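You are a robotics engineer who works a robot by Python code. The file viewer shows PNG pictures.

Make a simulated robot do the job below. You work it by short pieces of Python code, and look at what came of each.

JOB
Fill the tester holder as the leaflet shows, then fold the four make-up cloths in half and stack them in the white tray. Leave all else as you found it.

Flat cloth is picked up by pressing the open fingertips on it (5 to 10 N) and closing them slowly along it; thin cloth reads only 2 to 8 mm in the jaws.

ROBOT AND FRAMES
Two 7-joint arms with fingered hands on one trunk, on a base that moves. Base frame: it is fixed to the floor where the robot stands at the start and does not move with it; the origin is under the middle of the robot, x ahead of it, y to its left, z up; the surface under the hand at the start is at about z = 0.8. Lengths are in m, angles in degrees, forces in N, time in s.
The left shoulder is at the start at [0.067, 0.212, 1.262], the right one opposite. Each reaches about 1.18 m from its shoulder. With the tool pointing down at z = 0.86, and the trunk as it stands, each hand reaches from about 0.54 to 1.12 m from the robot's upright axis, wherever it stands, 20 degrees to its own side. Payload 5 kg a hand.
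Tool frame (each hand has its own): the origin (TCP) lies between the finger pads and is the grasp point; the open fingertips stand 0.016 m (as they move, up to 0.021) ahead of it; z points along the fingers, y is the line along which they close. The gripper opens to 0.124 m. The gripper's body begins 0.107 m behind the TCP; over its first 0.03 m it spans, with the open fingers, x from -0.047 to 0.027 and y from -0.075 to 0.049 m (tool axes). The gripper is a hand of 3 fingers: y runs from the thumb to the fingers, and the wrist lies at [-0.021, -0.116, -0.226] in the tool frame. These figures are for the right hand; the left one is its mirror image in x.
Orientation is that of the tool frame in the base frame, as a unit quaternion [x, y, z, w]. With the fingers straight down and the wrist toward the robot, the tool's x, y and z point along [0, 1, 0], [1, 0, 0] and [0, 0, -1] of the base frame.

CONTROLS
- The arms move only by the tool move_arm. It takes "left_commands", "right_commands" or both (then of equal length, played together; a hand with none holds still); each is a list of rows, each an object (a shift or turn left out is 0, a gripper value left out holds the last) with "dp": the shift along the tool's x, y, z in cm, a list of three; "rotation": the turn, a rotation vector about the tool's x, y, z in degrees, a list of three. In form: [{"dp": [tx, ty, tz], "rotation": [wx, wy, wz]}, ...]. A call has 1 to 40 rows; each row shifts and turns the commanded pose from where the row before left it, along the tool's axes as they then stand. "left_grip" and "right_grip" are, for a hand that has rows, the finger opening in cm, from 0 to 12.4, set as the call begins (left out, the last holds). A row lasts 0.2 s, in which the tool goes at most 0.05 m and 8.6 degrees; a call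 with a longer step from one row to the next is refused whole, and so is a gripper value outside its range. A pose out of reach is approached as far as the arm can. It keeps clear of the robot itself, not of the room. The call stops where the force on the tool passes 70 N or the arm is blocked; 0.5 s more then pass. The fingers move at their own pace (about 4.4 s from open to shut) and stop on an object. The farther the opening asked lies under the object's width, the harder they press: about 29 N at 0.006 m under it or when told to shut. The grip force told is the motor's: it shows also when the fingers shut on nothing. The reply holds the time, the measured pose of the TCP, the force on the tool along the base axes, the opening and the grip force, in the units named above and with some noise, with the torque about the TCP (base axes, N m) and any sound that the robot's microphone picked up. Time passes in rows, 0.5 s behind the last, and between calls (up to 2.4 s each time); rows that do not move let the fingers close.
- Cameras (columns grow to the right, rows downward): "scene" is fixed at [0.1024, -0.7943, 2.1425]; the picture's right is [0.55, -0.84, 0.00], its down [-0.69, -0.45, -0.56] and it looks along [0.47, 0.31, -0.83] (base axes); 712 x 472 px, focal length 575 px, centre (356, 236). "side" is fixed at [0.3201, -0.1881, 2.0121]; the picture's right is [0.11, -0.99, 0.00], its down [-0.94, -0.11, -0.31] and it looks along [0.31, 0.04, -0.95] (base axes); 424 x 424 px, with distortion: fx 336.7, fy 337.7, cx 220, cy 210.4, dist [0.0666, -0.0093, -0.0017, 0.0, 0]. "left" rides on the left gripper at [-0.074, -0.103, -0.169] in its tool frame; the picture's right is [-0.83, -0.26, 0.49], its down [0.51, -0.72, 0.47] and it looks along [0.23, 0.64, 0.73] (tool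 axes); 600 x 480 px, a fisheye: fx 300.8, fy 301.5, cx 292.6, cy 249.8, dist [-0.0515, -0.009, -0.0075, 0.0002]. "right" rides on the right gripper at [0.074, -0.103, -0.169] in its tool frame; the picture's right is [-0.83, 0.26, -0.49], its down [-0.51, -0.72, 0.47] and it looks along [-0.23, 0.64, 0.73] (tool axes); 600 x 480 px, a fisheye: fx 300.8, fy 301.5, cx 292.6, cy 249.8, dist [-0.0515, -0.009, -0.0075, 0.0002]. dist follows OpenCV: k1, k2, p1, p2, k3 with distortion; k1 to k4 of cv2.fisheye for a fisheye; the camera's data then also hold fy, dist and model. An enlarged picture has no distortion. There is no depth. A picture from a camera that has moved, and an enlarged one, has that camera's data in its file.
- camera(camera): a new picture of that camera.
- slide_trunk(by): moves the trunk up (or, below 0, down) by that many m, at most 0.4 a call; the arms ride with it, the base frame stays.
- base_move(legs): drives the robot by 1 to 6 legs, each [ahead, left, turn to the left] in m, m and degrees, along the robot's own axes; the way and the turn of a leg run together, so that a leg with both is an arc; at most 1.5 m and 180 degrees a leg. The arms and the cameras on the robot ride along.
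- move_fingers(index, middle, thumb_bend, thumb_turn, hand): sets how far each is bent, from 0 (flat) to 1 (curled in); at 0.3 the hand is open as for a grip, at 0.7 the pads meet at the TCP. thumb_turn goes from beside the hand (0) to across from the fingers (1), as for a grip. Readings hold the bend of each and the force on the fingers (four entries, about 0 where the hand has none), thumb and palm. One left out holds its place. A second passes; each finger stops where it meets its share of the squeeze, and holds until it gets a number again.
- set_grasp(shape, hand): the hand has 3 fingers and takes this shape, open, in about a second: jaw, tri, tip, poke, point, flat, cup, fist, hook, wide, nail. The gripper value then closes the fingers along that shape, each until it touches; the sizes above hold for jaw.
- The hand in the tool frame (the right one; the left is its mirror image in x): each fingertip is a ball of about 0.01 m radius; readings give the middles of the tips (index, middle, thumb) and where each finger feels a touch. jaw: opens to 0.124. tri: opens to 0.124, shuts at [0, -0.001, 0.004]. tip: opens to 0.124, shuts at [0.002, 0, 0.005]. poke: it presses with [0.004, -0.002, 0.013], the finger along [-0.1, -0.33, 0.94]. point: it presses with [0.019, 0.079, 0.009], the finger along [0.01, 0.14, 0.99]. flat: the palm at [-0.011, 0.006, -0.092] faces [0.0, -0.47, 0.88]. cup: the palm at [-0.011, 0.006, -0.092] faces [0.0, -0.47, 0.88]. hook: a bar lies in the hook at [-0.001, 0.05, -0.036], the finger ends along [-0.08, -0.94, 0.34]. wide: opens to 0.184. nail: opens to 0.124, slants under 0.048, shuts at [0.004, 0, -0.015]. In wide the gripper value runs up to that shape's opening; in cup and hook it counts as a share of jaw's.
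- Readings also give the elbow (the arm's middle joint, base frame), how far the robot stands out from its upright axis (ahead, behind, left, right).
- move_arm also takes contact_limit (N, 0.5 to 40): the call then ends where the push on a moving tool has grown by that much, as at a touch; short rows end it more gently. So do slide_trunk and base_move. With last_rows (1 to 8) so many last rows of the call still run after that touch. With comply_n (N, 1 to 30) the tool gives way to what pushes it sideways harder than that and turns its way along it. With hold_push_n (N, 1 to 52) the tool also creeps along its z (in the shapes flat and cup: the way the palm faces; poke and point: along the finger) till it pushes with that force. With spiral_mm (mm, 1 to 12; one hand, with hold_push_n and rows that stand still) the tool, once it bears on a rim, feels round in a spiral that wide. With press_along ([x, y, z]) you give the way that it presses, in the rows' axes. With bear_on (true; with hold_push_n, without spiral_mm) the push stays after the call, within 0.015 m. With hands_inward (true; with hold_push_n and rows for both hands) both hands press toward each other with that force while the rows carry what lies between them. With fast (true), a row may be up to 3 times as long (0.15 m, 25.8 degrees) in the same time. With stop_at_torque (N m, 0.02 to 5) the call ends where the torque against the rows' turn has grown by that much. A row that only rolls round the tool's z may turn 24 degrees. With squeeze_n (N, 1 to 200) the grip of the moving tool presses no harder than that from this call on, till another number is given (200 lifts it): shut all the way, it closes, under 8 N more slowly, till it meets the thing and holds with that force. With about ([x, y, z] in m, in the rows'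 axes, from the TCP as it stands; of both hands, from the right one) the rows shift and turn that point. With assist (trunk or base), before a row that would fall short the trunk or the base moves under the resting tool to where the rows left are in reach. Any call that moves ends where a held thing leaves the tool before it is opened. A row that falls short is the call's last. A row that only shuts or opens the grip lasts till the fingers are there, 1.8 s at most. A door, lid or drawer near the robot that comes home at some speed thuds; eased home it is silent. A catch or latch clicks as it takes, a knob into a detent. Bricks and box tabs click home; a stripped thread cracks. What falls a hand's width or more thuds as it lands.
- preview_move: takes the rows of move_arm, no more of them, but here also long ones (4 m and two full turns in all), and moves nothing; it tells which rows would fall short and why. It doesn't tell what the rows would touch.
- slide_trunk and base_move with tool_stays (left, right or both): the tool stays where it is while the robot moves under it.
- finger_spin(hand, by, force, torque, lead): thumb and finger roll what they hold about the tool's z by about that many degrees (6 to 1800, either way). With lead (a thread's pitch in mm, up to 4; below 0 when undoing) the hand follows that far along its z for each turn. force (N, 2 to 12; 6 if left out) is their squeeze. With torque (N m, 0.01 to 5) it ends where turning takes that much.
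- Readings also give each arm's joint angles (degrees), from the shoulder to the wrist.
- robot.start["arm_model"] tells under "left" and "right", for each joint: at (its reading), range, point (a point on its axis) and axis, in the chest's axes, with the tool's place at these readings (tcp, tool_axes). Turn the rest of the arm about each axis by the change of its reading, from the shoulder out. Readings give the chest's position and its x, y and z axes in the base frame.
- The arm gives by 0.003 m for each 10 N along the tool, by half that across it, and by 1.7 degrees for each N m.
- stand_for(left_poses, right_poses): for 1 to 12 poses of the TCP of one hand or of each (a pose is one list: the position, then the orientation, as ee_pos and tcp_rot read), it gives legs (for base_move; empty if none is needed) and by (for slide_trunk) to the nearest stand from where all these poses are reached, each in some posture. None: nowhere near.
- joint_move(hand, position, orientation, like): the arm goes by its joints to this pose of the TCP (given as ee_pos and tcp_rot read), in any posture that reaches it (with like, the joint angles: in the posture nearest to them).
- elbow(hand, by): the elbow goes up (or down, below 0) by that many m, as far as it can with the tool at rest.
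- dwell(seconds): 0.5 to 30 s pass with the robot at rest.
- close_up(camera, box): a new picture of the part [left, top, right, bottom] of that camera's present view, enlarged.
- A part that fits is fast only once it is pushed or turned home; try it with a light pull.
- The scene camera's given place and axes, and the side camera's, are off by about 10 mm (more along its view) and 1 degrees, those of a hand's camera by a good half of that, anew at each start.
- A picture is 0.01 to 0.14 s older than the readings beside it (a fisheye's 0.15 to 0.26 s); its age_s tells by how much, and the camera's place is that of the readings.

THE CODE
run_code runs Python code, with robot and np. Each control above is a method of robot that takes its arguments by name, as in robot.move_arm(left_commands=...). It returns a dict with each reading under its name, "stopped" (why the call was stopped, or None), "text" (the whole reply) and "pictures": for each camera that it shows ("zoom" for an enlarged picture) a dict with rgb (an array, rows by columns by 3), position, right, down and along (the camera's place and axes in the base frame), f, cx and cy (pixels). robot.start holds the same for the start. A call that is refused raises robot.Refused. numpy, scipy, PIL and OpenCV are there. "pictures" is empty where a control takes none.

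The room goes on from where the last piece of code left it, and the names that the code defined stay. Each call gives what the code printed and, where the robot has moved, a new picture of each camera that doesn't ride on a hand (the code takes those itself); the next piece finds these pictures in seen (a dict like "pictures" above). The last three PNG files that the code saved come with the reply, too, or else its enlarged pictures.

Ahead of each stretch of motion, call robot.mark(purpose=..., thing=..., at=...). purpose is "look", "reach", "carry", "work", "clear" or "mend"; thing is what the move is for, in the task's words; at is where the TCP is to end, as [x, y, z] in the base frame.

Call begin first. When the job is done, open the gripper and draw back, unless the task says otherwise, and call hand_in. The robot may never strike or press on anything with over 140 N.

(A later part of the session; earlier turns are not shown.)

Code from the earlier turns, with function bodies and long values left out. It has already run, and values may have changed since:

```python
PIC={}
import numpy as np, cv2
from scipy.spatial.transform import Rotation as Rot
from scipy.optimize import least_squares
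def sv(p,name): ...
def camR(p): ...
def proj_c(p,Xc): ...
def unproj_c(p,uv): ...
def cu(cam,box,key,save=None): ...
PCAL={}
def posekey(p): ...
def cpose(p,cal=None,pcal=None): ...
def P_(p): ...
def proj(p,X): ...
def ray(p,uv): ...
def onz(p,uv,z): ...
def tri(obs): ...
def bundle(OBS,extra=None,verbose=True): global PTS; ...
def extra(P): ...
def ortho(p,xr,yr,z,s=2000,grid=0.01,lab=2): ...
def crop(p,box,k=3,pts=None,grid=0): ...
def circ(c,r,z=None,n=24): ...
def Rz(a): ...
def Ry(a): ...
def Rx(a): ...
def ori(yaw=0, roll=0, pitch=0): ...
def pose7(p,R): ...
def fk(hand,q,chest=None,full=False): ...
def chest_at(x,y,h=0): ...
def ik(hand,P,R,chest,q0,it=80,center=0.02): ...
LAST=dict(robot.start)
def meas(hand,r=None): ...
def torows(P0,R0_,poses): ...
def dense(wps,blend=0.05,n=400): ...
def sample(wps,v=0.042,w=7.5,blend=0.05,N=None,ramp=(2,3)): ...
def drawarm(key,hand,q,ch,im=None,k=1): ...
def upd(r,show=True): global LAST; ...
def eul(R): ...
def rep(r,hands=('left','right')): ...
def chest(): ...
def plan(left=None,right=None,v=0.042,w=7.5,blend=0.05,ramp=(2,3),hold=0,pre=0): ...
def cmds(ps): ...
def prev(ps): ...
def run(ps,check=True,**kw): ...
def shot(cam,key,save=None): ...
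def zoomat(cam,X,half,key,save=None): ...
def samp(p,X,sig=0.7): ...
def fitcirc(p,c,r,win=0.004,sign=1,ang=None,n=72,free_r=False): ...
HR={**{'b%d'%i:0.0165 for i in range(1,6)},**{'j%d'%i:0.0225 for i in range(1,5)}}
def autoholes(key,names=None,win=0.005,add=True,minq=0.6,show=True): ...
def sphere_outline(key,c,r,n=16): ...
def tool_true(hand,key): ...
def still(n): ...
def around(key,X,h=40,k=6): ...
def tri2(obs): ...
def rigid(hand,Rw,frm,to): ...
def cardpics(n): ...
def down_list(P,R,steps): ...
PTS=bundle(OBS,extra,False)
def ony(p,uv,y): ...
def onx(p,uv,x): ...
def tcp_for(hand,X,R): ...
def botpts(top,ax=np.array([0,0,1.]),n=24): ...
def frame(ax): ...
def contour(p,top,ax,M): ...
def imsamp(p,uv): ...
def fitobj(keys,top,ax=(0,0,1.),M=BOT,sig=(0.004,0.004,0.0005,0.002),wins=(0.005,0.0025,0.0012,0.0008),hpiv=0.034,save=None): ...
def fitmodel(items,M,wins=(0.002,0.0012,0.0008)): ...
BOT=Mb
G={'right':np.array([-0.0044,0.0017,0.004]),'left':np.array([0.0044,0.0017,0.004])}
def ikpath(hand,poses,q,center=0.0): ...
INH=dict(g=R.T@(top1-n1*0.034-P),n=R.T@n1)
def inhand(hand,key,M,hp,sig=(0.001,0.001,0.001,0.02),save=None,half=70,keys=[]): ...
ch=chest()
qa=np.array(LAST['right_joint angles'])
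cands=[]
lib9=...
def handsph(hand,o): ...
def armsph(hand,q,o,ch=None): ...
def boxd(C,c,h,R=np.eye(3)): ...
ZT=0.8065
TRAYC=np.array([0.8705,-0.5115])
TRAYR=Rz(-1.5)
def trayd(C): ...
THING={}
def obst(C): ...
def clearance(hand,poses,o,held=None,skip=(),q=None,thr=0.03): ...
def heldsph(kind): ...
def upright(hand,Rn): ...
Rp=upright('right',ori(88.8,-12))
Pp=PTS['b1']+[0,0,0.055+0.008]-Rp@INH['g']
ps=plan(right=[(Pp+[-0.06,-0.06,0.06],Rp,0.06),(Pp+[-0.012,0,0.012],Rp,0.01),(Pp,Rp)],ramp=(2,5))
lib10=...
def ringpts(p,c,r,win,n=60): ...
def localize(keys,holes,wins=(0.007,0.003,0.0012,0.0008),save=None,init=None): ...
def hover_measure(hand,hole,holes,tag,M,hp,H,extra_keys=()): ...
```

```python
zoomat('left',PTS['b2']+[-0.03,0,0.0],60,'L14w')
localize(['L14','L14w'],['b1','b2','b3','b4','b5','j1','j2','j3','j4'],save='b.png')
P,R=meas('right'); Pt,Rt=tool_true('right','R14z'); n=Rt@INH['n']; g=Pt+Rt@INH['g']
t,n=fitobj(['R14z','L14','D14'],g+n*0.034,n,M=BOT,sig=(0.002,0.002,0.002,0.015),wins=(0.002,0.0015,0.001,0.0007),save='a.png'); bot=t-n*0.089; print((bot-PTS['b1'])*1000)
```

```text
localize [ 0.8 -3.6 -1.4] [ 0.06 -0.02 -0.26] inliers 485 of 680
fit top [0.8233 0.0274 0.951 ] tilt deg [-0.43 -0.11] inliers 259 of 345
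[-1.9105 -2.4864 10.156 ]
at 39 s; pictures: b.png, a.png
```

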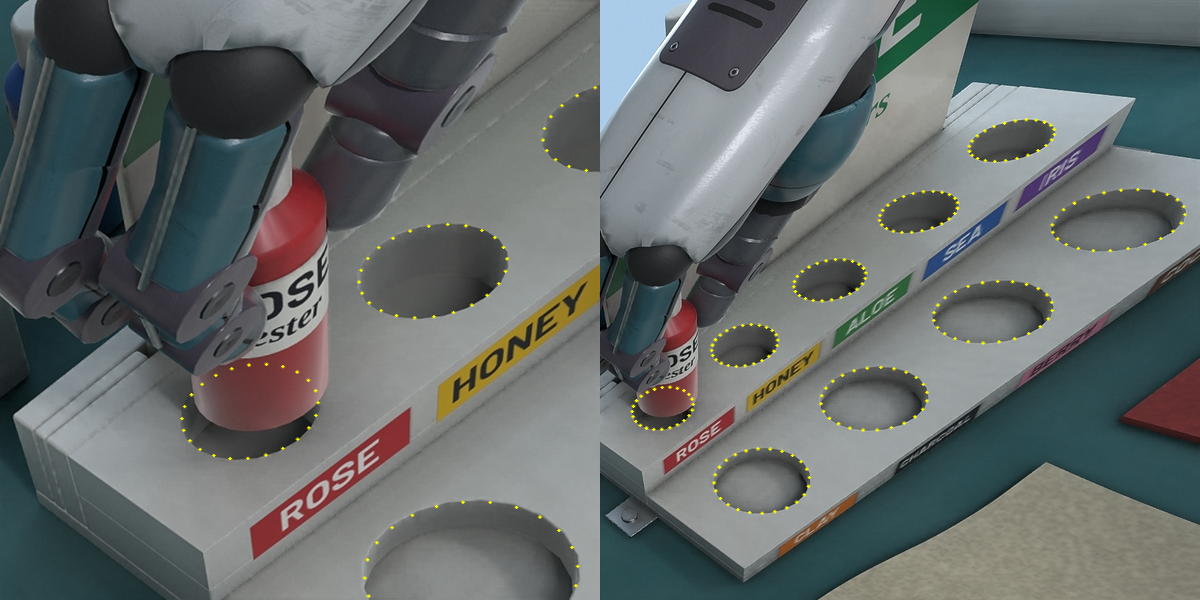

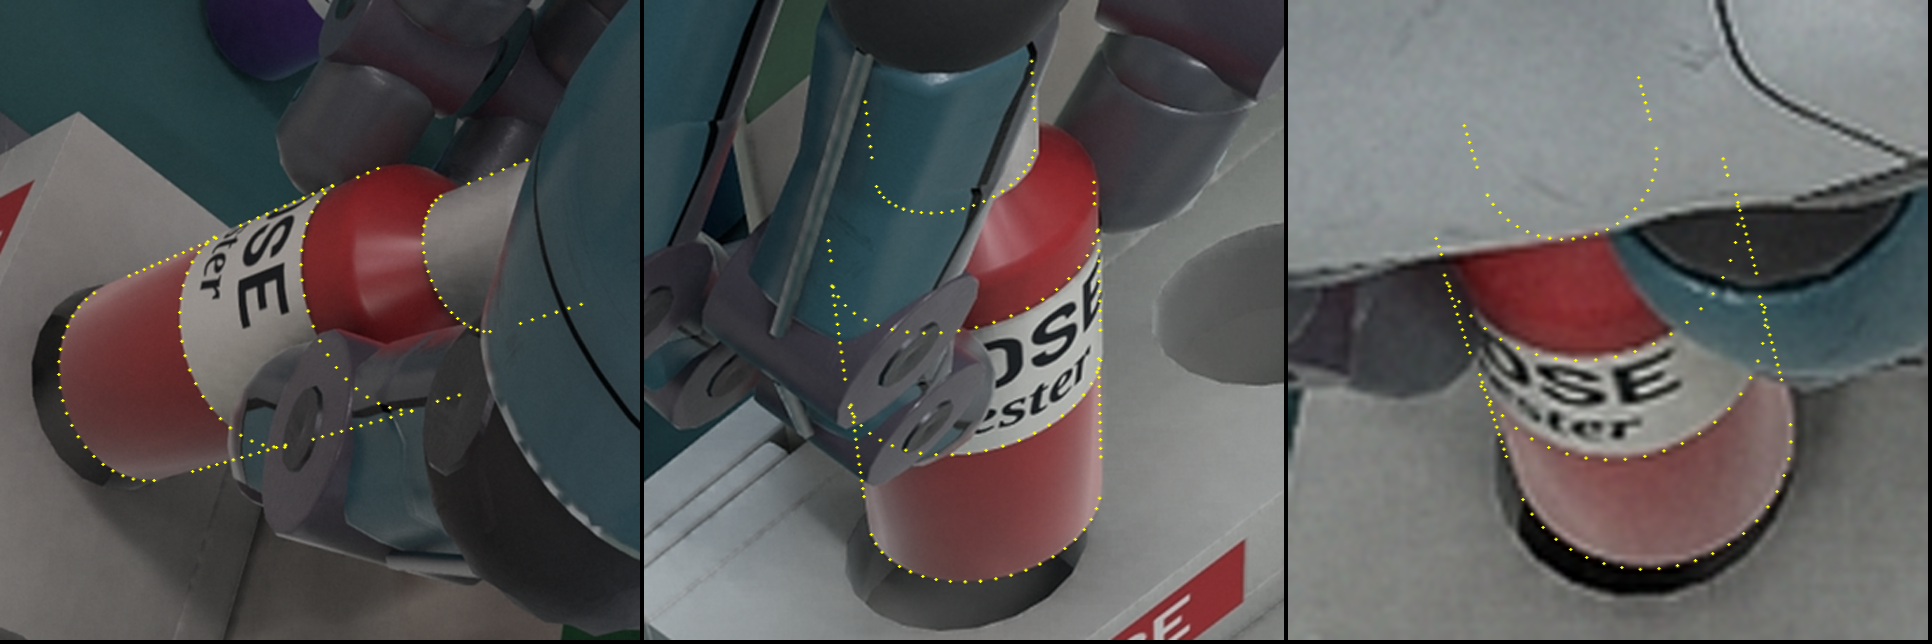

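```python
INH.update(g=Rt.T@(t-n*0.034-Pt),n=Rt.T@n)
def levelR(n):
    v=np.cross(n,[0,0,1.]); s=np.linalg.norm(v); return Rot.from_rotvec(v/max(s,1e-9)*np.arcsin(s)).as_matrix()
Pn,Rn=rigid('right',levelR(n),bot,PTS['b1']+[0,0,0.0025])
P,R=meas('right')
run({'right':[(Pn+[0,0,0.005],Rn),(Pn+[0,0,0.002],Rn),(Pn,Rn)]},check=False); print('cmd',Pn,eul(Rn))
def measure2(hand,hole,holes,tag,M,hp,H,oth=True,side=True,wins=(0.003,0.0015,0.001,0.0007)):
    P,R=meas(hand); o='left' if hand=='right' else 'right'
    zoomat(hand,P+R@(INH['g']-INH['n']*0.011),70,tag+'z'); zoomat(hand,PTS[hole]+[-0.045,-0.035 if hand=='right' else 0.035,-0.015],110,tag+'w')
    localize([tag+'z',tag+'w'],holes); keys=[tag+'z']
    c=PTS[hole]+[0,0,H/3]
    if oth:
        zoomat(o,c,35,tag+'o'); keys.append(tag+'o')
        if posekey(PIC[tag+'o']) not in PCAL:
            near=[k for k in PCAL if k[0]==o and np.abs(np.array(k[1:])-PIC[tag+'o']['position']).max()<0.002]
            zoomat(o,PTS['b3']+[-0.03,0,0.0],65,tag+'ow'); localize([tag+'o',tag+'ow'],holes,init=PCAL[near[0]] if near else None)
    if side: zoomat('side',c,36,tag+'d'); keys.append(tag+'d')
    Pt,Rt=tool_true(hand,tag+'z'); n=Rt@INH['n']; g=Pt+Rt@INH['g']; print('tool true - told',((Pt-P)*1000).round(1))
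    t,n=fitobj(keys,g+n*hp,n,M=M,sig=(0.0015,0.0015,0.0015,0.015),wins=wins,hpiv=hp,save='a.png')
    INH.update(g=Rt.T@(t-n*hp-Pt),n=Rt.T@n); bot=t-n*H; print('bottom - hole (mm)',((bot-PTS[hole])*1000).round(2),'in hand',(INH['g']*1000).round(1))
    return bot,n
bot,n=measure2('right','b1',['b1','b2','b3','j1','j2','j3'],'R15',BOT,0.034,0.089)
```

```text
t 40.2 stopped None base [0.1612, -0.1697, 0.4] chest [0.2087, -0.1703, 1.2696]
  left [0.7217 0.2697 1.0399] [-10.6   0.1  -0.1] F [0.1, 0.0, 0.3] T [0.02, 0.03, 0.01] open 0.0508 gf 0.1 elb [0.23, 0.507, 1.3762] q [ 39 105 -22 128  78 -42  32]
  right [0.8259 0.0318 0.91  ] [ 88.2 -12.3  -1.7] F [-1.4, -0.4, -1.3] T [0.26, -0.21, -0.12] open 0.0258 gf 14.2 elb [0.619, -0.473, 0.9982] q [ 79  15 -61  99  59 -70 -23]
  > right_touch: [[0.0052, 0.0141, 0.0048], [-0.0115, 0.0145, 0.003], [-0.0011, -0.014, 0.0036]]
  > right joints allow a turn about the tool's z of: [140.0, -170.0]
cmd [0.8249 0.0318 0.9102] [ 88.3527 -12.4126  -1.4433]
localize [-0.9 -3.3  2.8] [0.34 0.1  0.22] inliers 319 of 384
tool true - told [-1.6 -2.1  3.2]
fit top [0.8267 0.0287 0.9453] tilt deg [-0.19 -0.57] inliers 252 of 344
bottom - hole (mm) [ 1.16 -0.41  4.46] in hand [-2.1 -0.7  2.4]
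at 40 s; pictures: scene, side, a.png
```

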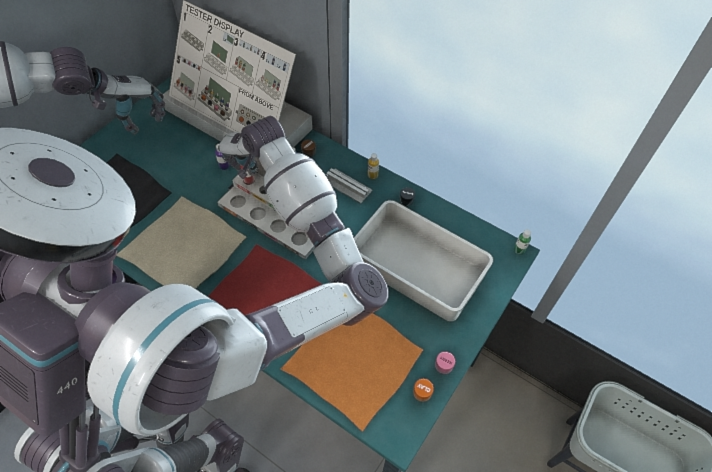

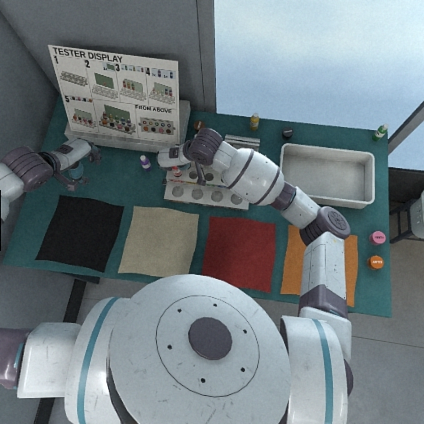

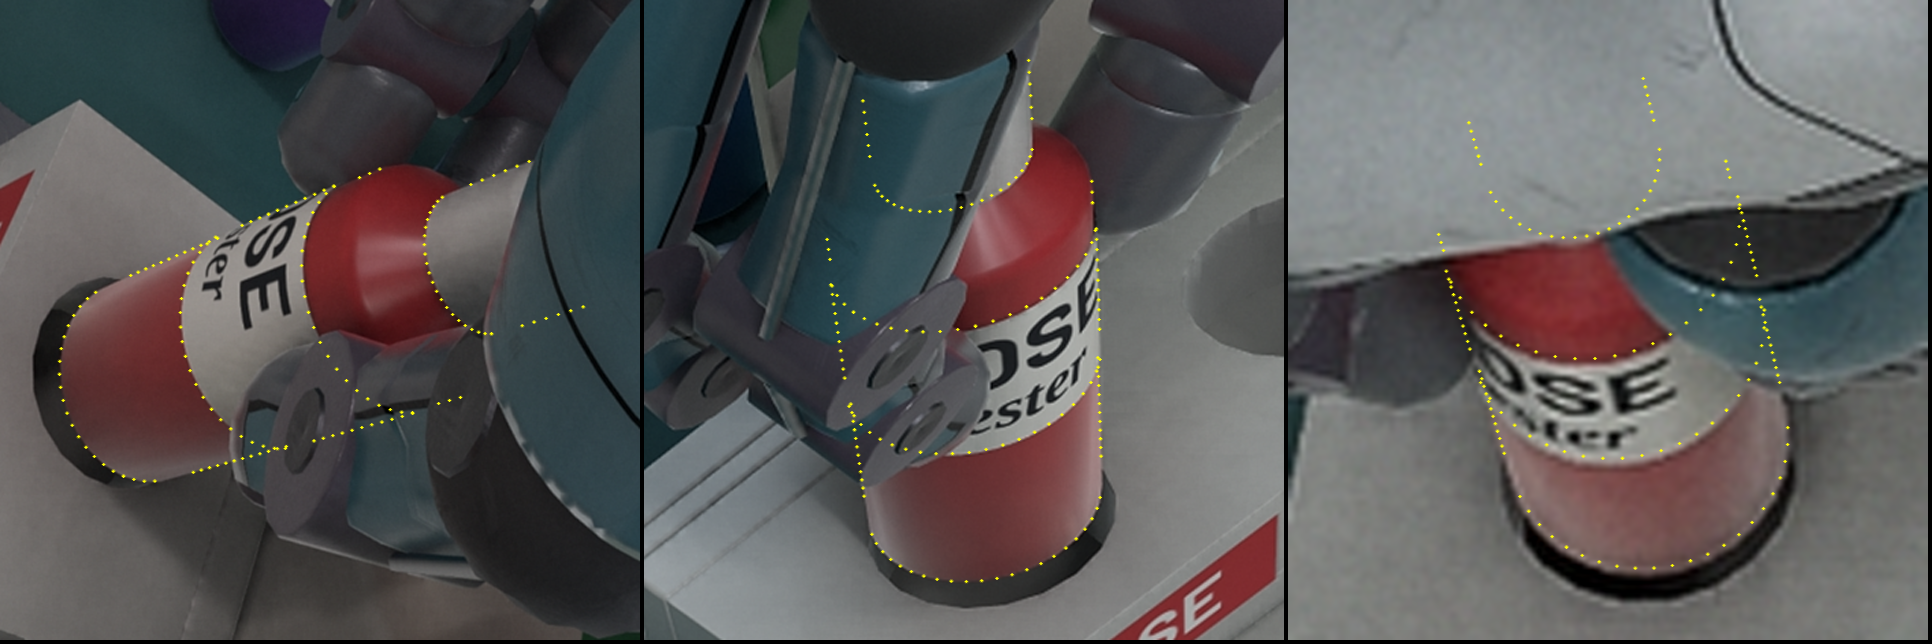

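```python
r=robot.camera(camera='right'); print(r.keys()); print(r['pictures']['right']['position'],PIC['R15z']['position'])
bot,n=measure2('right','b1',['b1','b2','b3','j1','j2','j3'],'R16',BOT,0.034,0.089)
```

```text
dict_keys(['stopped', 'text', 'taken', 'pictures'])
[ 0.7149 -0.0742  1.0564] [ 0.7149 -0.0742  1.0564]
localize [-0.8 -3.2  2.8] [0.29 0.1  0.21] inliers 310 of 383
tool true - told [-1.5 -2.   3.1]
fit top [0.8267 0.0288 0.9453] tilt deg [-0.24 -0.54] inliers 266 of 341
bottom - hole (mm) [ 1.17 -0.42  4.44] in hand [-2.  -0.7  2.3]
at 40 s; pictures: a.png
```

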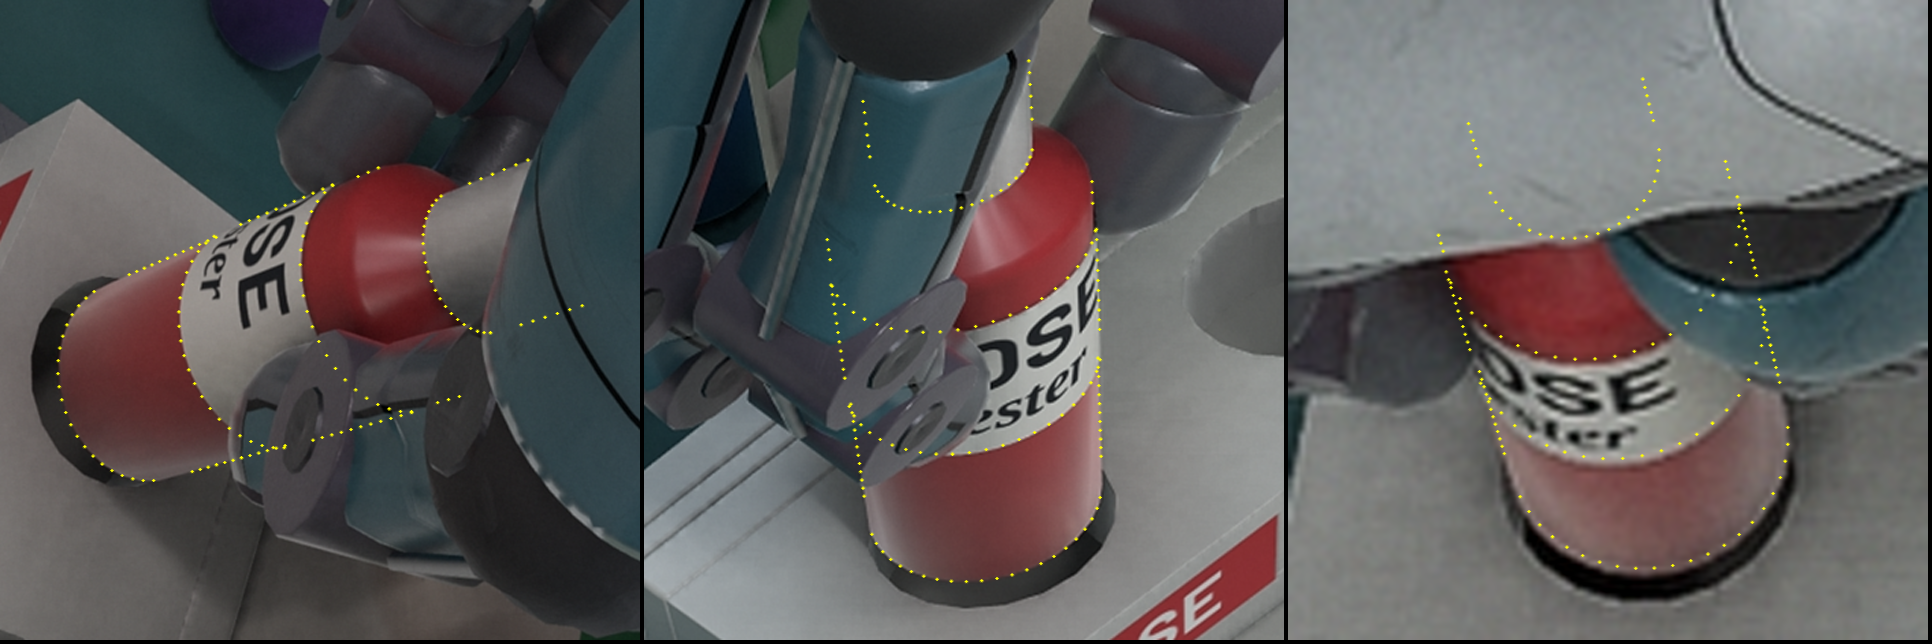

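```python
P,R=meas('right')
ps={'right':down_list(P+[-0.0014,0.0001,0],R,[0.0003,0.001,0.001,0.0015,0.002]+[0.004]*3+[0.002]*7)}
run(ps,check=False,contact_limit=4); print('went',(meas('right')[0]-P)*1000)
zoomat('left',PTS['b1']+[0,0,0.02],35,'L17','b.png'); zoomat('right',PTS['b1']+[0,0,0.02],70,'R17','a.png');
```

```text
t 43.1 stopped stopped in row 12 (right hand): the force on the tool changed by as much as was asked; the commanded pose now lies on the row's line, as far along as the tool got base [0.1612, -0.1697, 0.4] chest [0.2087, -0.1702, 1.2695]
  left [0.7216 0.2698 1.0398] [-10.6   0.1  -0.1] F [-0.1, 0.0, -0.1] T [0.0, -0.02, 0.01] open 0.0508 gf 0.1 elb [0.23, 0.507, 1.3762] q [ 39 105 -22 128  78 -42  32]
  right [0.8243 0.0321 0.89  ] [ 88.2 -12.3  -1.6] F [0.2, 0.0, 0.9] T [-0.02, 0.03, 0.01] open 0.0258 gf 14.1 elb [0.6118, -0.4742, 0.989] q [ 78  15 -62  99  58 -69 -24]
  > right_touch: [[0.0049, 0.0135, 0.0053], [-0.0115, 0.0147, 0.0023], [-0.001, -0.014, 0.003]]
  > right joints allow a turn about the tool's z of: [140.0, -170.0]
  > stopped in row 12 (right hand): the force on the tool changed by as much as was asked; the commanded pose now lies on the row's line, as far along as the tool got
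went [ -1.6   0.3 -20. ]
at 43 s; pictures: scene, side, b.png, a.png
```

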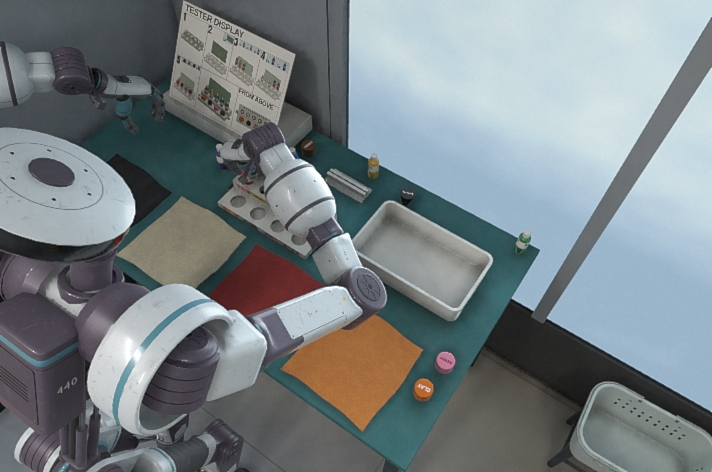

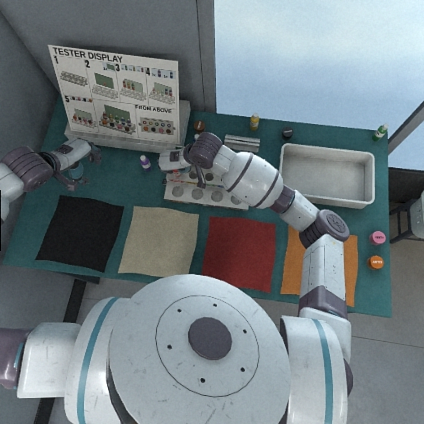

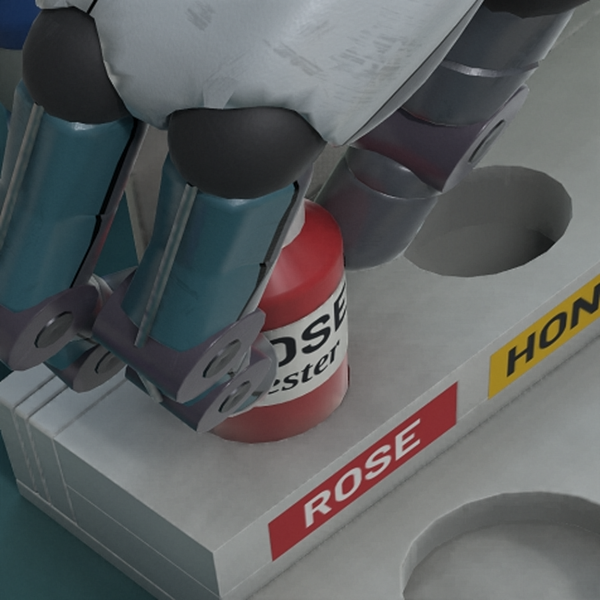

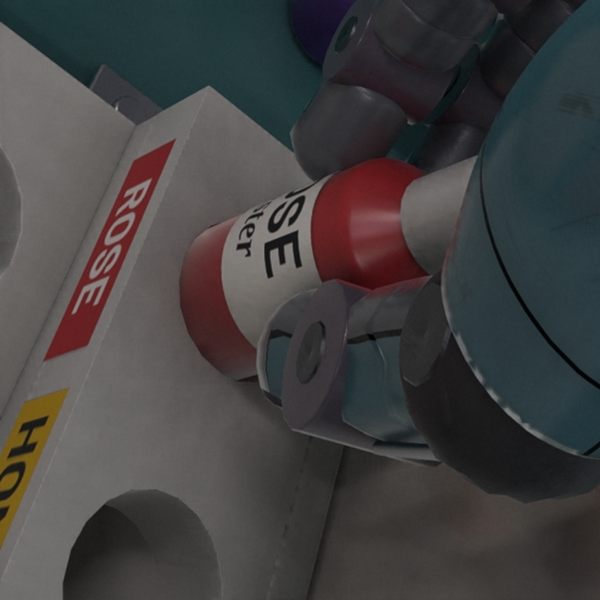

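```python
print('wall',onz('scene0',[(485,345),(600,410)],0.0), onz('side0',[(395,225)],0.0))
THING['ROSE']=(PTS['b1']+[0,0,0.071],0.016)
OFF={'right':np.array([-0.002,-0.0018,0.002]),'left':np.array([0.0005,-0.002,0.0])}
P,R=meas('right')
Rg=ori(55,-12); Pg=tcp_for('right',PTS['HONEY']-[0,0,0.034]-OFF['right'],Rg)
ps=plan(right=[(P+[-0.006,0,0.05],R,0.015),([0.80,-0.03,1.045],ori(82,-12),0.05),([0.98,-0.2,1.04],ori(60,-12),0.06),(Pg+[0,0,0.075],Rg,0.03),(Pg,Rg)],pre=3,ramp=(2,4),hold=1)
clearance('right',ps['right'],0.042,skip=['ROSE','HONEY']); prev(ps)
```

```text
wall [[ 1.1707 -0.7472  0.    ]
 [ 1.1757 -1.2251  0.    ]] [[ 0.9958 -1.1802  0.    ]]
clear right {'card/hand': (0.021, 2), 'holderU/hand': (0.022, 2)} ikerr 0.000 q [ 81.  24. -51.  73.  56. -62. -24.] elb [ 0.61 -0.55  1.03]
preview 22 rows: every row is in reach
at 43 s; pictures: scene, side
```

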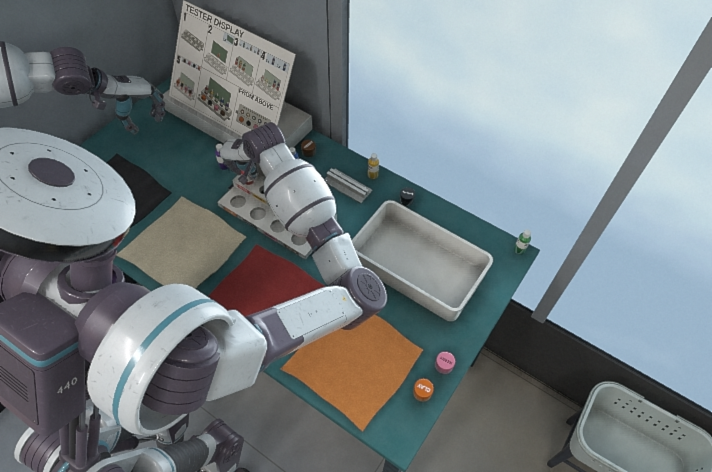

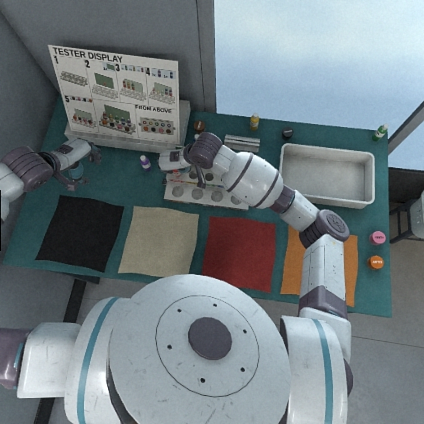

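```python
def release(hand,thing,grip,up=(-0.008,0,0.06),pre=3):
    P,R=meas(hand); T=P+np.array(up)
    robot.mark(purpose="clear",thing=thing,at=T.tolist())
    ps=plan(**{hand:[(P+[0,0,up[2]*0.5],R,0.012),(T,R)]},pre=pre,v=0.025,ramp=(2,1))
    return run(ps,check=False,**{hand+'_grip':grip})
release('right',"ROSE tester bottle",4.0)
robot.mark(purpose="reach",thing="HONEY tester bottle",at=Pg.tolist())
ps=plan(right=[([0.80,-0.02,1.045],ori(82,-12),0.05),([0.98,-0.2,1.04],ori(60,-12),0.06),(Pg+[0,0,0.075],Rg,0.03),(Pg,Rg)],ramp=(1,4),hold=1)
clearance('right',ps['right'],0.05,skip=['HONEY']); run(ps,right_grip=5.0)
def at_grasp(hand,name,M,hp,key):
    P,R=meas(hand); t0=P+R@G[hand]+[0,0,hp]
    zoomat(hand,t0-[0,0,hp+0.011],70,key)
    t0[2]=PTS[name][2]-OFF[hand][2]
    t,n=fitobj(key,t0,M=M,hpiv=hp,sig=(0.004,0.004,0.001,0.002),wins=(0.007,0.004,0.002,0.0012,0.0008),save='a.png')
    Pg=tcp_for(hand,t-[0,0,hp],R); print('shift needed',((Pg-P)*1000).round(1)); return t,Pg
top,Pg=at_grasp('right','HONEY',BOT,0.034,'R18')
zoomat('scene',PTS['b2']+[0,0,0.03],50,'S18','b.png');
```

```text
t 45.9 stopped None base [0.1612, -0.1697, 0.4] chest [0.2087, -0.1702, 1.2695]
  left [0.7216 0.2698 1.0397] [-10.6   0.1   0.1] F [0.1, 0.2, 0.0] T [-0.03, 0.02, -0.01] open 0.0508 gf 0.1 elb [0.23, 0.507, 1.3762] q [ 39 105 -22 128  78 -42  32]
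  right [0.8159 0.0323 0.9493] [ 88.2 -12.3  -1.7] F [-0.1, 0.0, -0.1] T [0.0, -0.01, -0.01] open 0.0411 gf 0.0 elb [0.628, -0.4708, 1.012] q [ 81  15 -60 102  60 -73 -21]
  > right joints allow a turn about the tool's z of: [130.0, -170.0]
clear right {'card/hand': (0.026, 1), 'foot/hand': (0.029, 16)} ikerr 0.000 q [ 81.  24. -51.  73.  56. -62. -24.] elb [ 0.61 -0.55  1.03]
preview 17 rows: every row is in reach
t 49.4 stopped None base [0.1612, -0.1697, 0.4] chest [0.2086, -0.1703, 1.27]
  left [0.7217 0.2699 1.0399] [-10.6   0.1  -0.1] F [0.0, -0.2, 0.1] T [0.03, -0.01, 0.01] open 0.0508 gf 0.0 elb [0.23, 0.507, 1.3762] q [ 39 105 -22 128  77 -42  32]
  right [ 1.0757 -0.2348  0.8636] [ 55.5 -12.4   0.1] F [0.4, 0.2, 0.3] T [-0.1, 0.07, 0.01] open 0.05 gf 0.2 elb [0.614, -0.5446, 1.029] q [ 81  24 -51  73  56 -62 -24]
  > right joints allow a turn about the tool's z of: [180.0, -80.0]
fit top [ 1.0807 -0.2381  0.8917] tilt deg [-0.04  0.01] inliers 135 of 144
shift needed [-0.2 -1.8 -2.9]
at 49 s; pictures: scene, side, a.png, b.png
```

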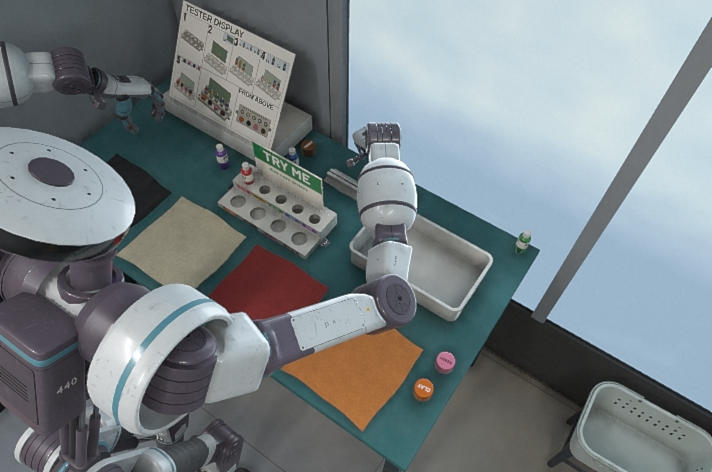

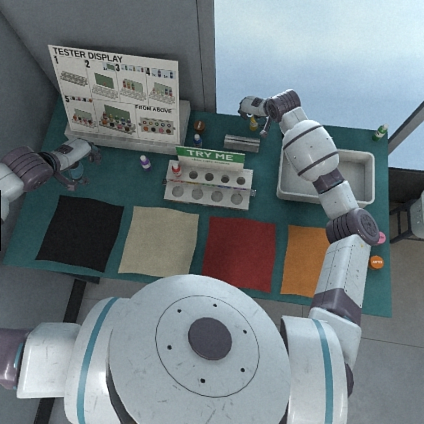

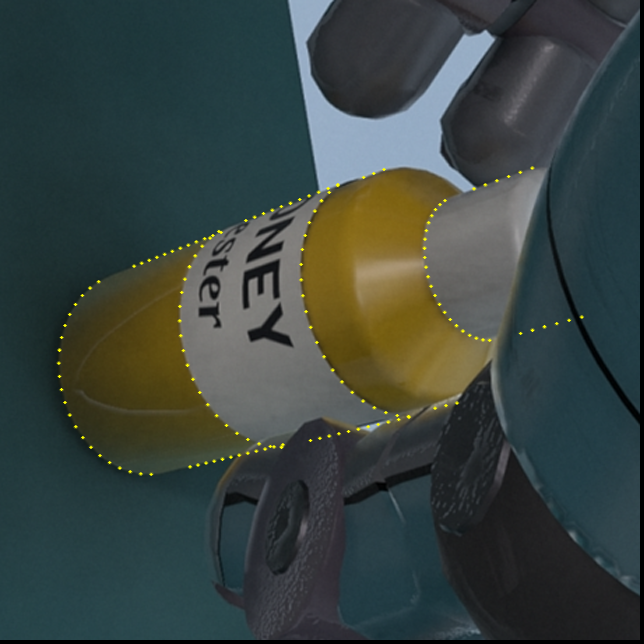

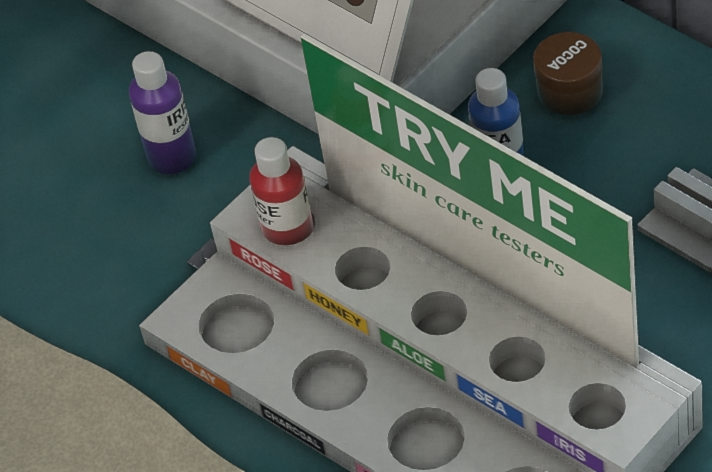

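```python
def grasp(hand,name,thing,Pg,top,M,hp,key,grip,sq=14,rows=6):
    P,R=meas(hand); robot.mark(purpose="reach",thing=thing,at=Pg.tolist())
    run({hand:[(Pg,R)]*rows},check=False,squeeze_n=sq,**{hand+'_grip':grip})
    print(LAST[hand+'_finger forces'])
    P,R=meas(hand); INH.update(g=R.T@(top-[0,0,hp]-P),n=R.T@np.array([0,0,1.]))
    THING.pop(name,None)
    return inhand(hand,key,M,hp,sig=(0.002,0.002,0.001,0.03),save='c.png')
grasp('right','HONEY',"HONEY tester bottle",Pg,top,BOT,0.034,'R19',1.5)
assert 0.022<LAST['right_opening']<0.03
P,R=meas('right')
Rp=upright('right',ori(88.8,-12)); Pp=PTS['b2']+[0,0,0.055+0.006]-Rp@INH['g']-OFF['right']; print(Pp,eul(Rp))
robot.mark(purpose="carry",thing="HONEY tester bottle",at=(Pp-[0,0,0.024]).tolist())
ps=plan(right=[(P+[0,0,0.07],R,0.03),([0.96,-0.17,1.085],ori(65,-12),0.06),([0.785,-0.055,1.085],Rp,0.06),(Pp+[-0.012,-0.003,0.04],Rp,0.02),(Pp,Rp)],ramp=(2,5),hold=2)
clearance('right',ps['right'],0.026,heldsph('b')); prev(ps)
```

```text
t 50.9 stopped None base [0.1612, -0.1697, 0.4] chest [0.2084, -0.1703, 1.27]
  left [0.7215 0.2699 1.0399] [-10.6   0.1  -0.1] F [-0.1, 0.1, -0.1] T [-0.01, -0.03, 0.01] open 0.0508 gf 0.1 elb [0.23, 0.507, 1.3762] q [ 39 105 -22 128  77 -42  32]
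  right [ 1.0753 -0.2359  0.8608] [ 55.5 -12.4   0.1] F [0.7, 0.5, 1.2] T [-0.08, 0.07, 0.01] open 0.0248 gf 9.6 elb [0.6131, -0.546, 1.028] q [ 81  24 -51  73  56 -62 -25]
  > left_mean force: [0.13, -0.05, 0.0]
  > right_mean force: [0.56, 0.26, 0.65]
  > right_touch: [[0.004, 0.0133, 0.0062], [-0.012, 0.0155, 0.0045], [-0.0015, -0.0144, 0.004]]
  > right joints allow a turn about the tool's z of: [180.0, -80.0]
[3.4, 4.2, 0.0, 0.0, 7.3, 0.0]
fit top [ 1.0821 -0.2388  0.8922] tilt deg [-0.24 -0.37] inliers 111 of 125
in hand [-6.4793  1.7772  4.1054] [-0.2153 -0.0097 -0.9765]
[ 0.8192 -0.0294  0.9135] [ 88.9199 -12.4322   0.5665]
clear right {'table/held': (0.01, 0), 'card/hand': (0.014, 18), 'card/held': (0.018, 18), 'ROSE/hand': (0.004, 18), 'ROSE/held': (0.026, 20), 'holderU/held': (0.004, 20)} ikerr 0.000 q [ 78.  21. -59. 104.  61. -73. -25.] elb [ 0.6  -0.52  1.  ]
preview 21 rows: every row is in reach
at 51 s; pictures: scene, side, c.png
```

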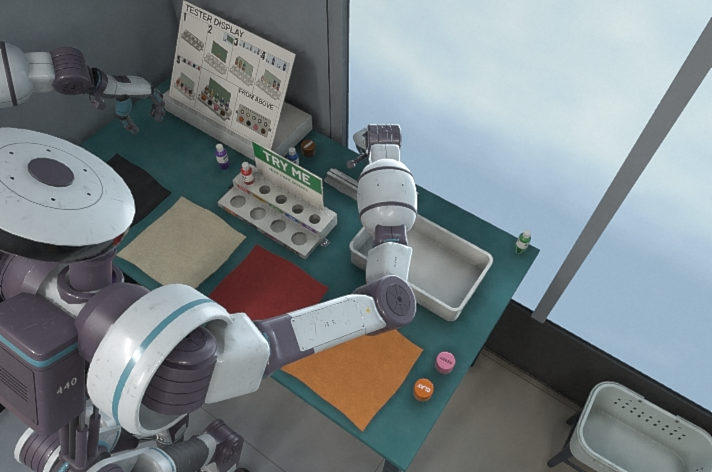

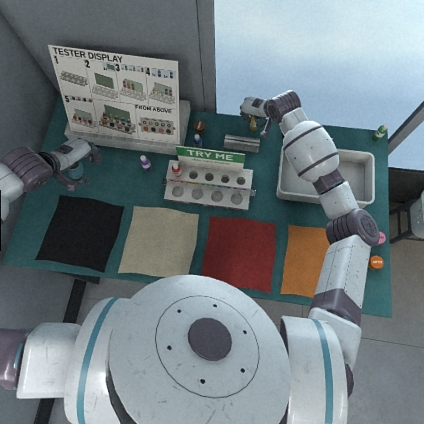

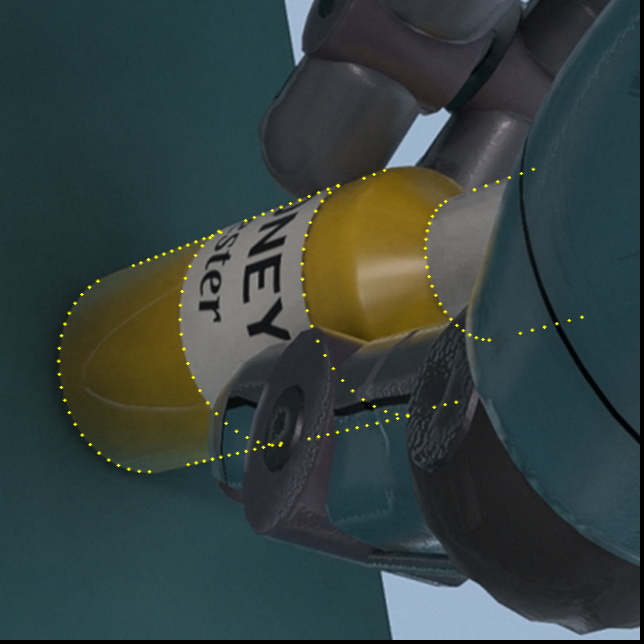

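```python
sv(np.hstack([crop('L14',[100,230,300,430],3),crop('R14z',[250,0,450,200],3)]),'a.png')
sv(np.hstack([crop('L17',[100,270,300,470],3),crop('R17',[280,0,480,200],3)]),'b.png')
```

```text
at 51 s; pictures: a.png, b.png
```

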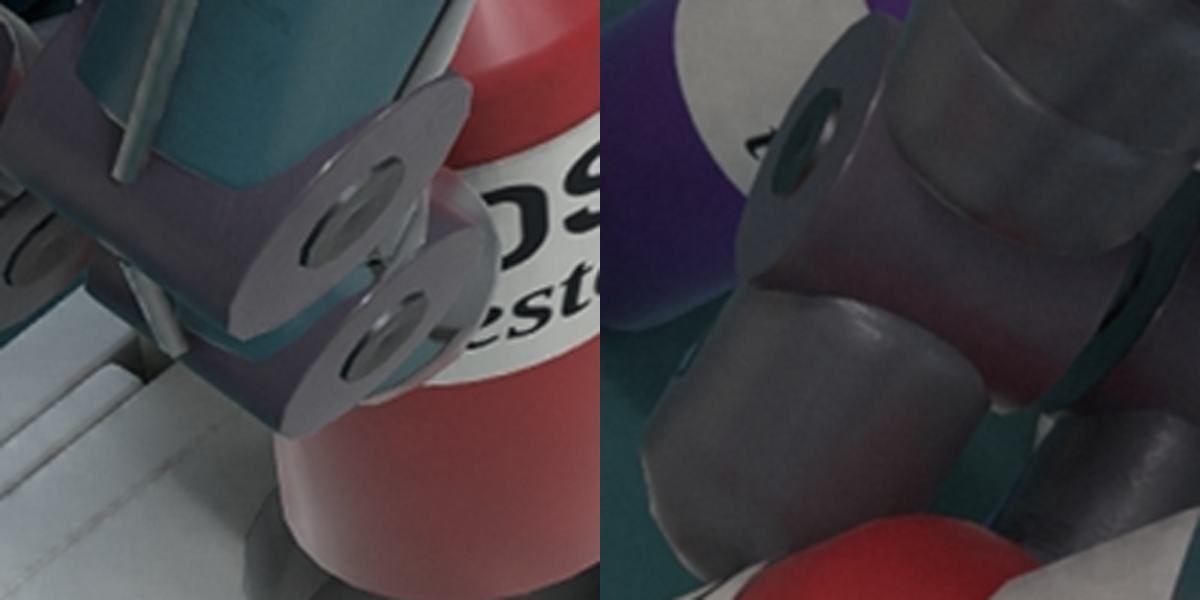

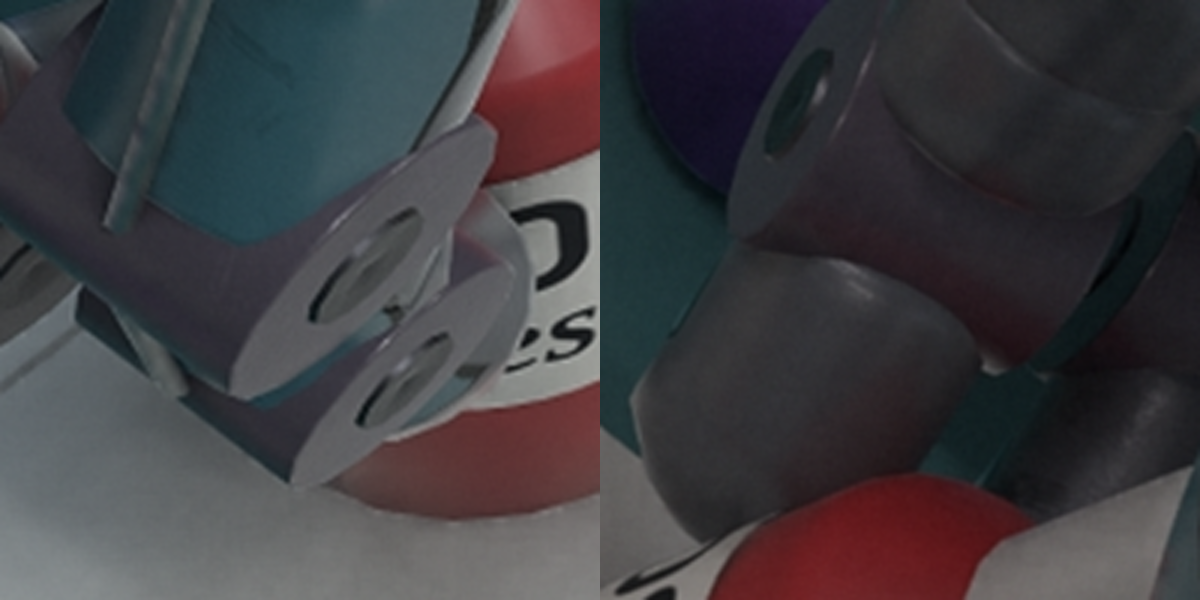

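```python
def tool_from_pic(key):
    p=PIC[key]; s=1 if p['cam']=='right' else -1
    # camera-to-tool relation from the start readings
    p0=PIC[p['cam']+'0']; P0,R0_=meas(p['cam'],robot.start); Rc0=camR(p0); Rct=Rc0.T@R0_; t=Rc0.T@(P0-p0['position'])
    Rc=camR(p); P=p['position']+Rc@t; R=Rc@Rct; e=PCAL.get(posekey(p),np.zeros(6)); Re=Rot.from_rotvec(e[3:]).as_matrix(); c=np.array(p['position'])
    return c+e[:3]+Re@(P-c),Re@R
Pt,Rt=tool_from_pic('R14z')
D=tri2([('L14',(100+390/3,230+338/3)),('R14z',(250+208/3,141/3))]); d=Rt.T@(D-Pt); print('DIP',d*1000)
def onplane(key,uv,X0,n):
    o,v=ray(key,uv); v=v[0]; return o+v*((X0-o)@n)/(v@n)
for nm,uv in dict(PIP=(355,213),PIPedge1=(232,330),PIPedge2=(462,78),DIPedge=(287,432),DIPedge2=(480,235),pipside=(265,240)).items():
    X=onplane('L14',(100+uv[0]/3,230+uv[1]/3),D,Rt[:,0]); print(nm,(Rt.T@(X-Pt)*1000).round(1))
for nm,uv in dict(e1=(140,275),e2=(280,18),e3=(180,130)).items():
    X=onplane('R14z',(250+uv[0]/3,uv[1]/3),D,Rt[:,0]); print(nm,(Rt.T@(X-Pt)*1000).round(1))
```

```text
[0.7972 0.0576 0.9282] [[-1.3, -1.3], [-2.1, -0.6]]
DIP [ 19.9012  31.7174 -12.9789]
PIP [ 19.9  37.5 -34.7]
PIPedge1 [ 19.9  47.6 -31.3]
PIPedge2 [ 19.9  29.6 -42.1]
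DIPedge [19.9 40.2 -9.2]
DIPedge2 [ 19.9  24.  -17.4]
pipside [ 19.9  45.8 -40.5]
e1 [ 19.9  21.7 -10.5]
e2 [ 19.9  38.1 -19.4]
e3 [19.9 35.5 -8.4]
at 51 s; pictures: none, as the robot has not moved
```

```python
INH['g']=np.array([-0.0050,0.0003,0.0025])
P,R=meas('right')
Rp=upright('right',ori(88.8,-12)); Pp=PTS['b2']+[0,0,0.055+0.006]-Rp@INH['g']-OFF['right']; print(Pp,eul(Rp))
ps=plan(right=[(P+[0,0,0.07],R,0.03),([0.96,-0.17,1.085],ori(65,-12),0.06),([0.78,-0.06,1.085],Rp,0.06),(Pp+[-0.012,-0.008,0.04],Rp,0.02),(Pp,Rp)],ramp=(2,5),hold=2)
clearance('right',ps['right'],0.026,heldsph('b')); run(ps)
bot,n=measure2('right','b2',['b2','b3','b4','j1','j2','j3'],'R20',BOT,0.034,0.089)
```

```text
[ 0.8211 -0.0279  0.9122] [ 88.9199 -12.4322   0.5665]
clear right {'table/held': (0.011, 0), 'card/hand': (0.013, 20), 'card/held': (0.018, 18), 'ROSE/hand': (0.003, 20), 'holderU/held': (0.004, 20), 'ROSE/held': (0.026, 20)} ikerr 0.000 q [ 78.  20. -59. 104.  61. -73. -25.] elb [ 0.6  -0.52  1.  ]
preview 21 rows: every row is in reach
t 55.2 stopped None base [0.1612, -0.1697, 0.4] chest [0.2089, -0.1703, 1.2688]
  left [0.7217 0.2699 1.0398] [-10.6   0.1  -0.1] F [0.0, -0.1, -0.1] T [0.02, -0.02, 0.01] open 0.0508 gf 0.0 elb [0.23, 0.507, 1.3762] q [ 39 105 -22 128  78 -42  32]
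  right [ 0.8224 -0.0272  0.9131] [ 88.8 -12.3   0.4] F [0.1, 0.0, -0.5] T [-0.01, 0.03, 0.01] open 0.0236 gf 14.1 elb [0.6051, -0.5161, 0.996] q [ 78  20 -59 104  61 -73 -25]
  > left_mean force: [0.18, -0.03, -0.13]
  > right_mean force: [0.22, 0.09, -0.57]
  > right_touch: [[0.0041, 0.0139, 0.0047], [-0.0119, 0.0161, 0.0046], [-0.0022, -0.0134, 0.0033]]
  > right joints allow a turn about the tool's z of: [150.0, -170.0]
localize [-1.  -3.4  1.6] [0.35 0.14 0.26] inliers 337 of 408
tool true - told [-1.9 -2.   1.9]
fit top [ 0.8252 -0.0296  0.948 ] tilt deg [-1.4  -0.59] inliers 279 of 338
bottom - hole (mm) [2.86 0.88 7.14] in hand [-5.1  0.   2.1]
at 55 s; pictures: scene, side, a.png
```

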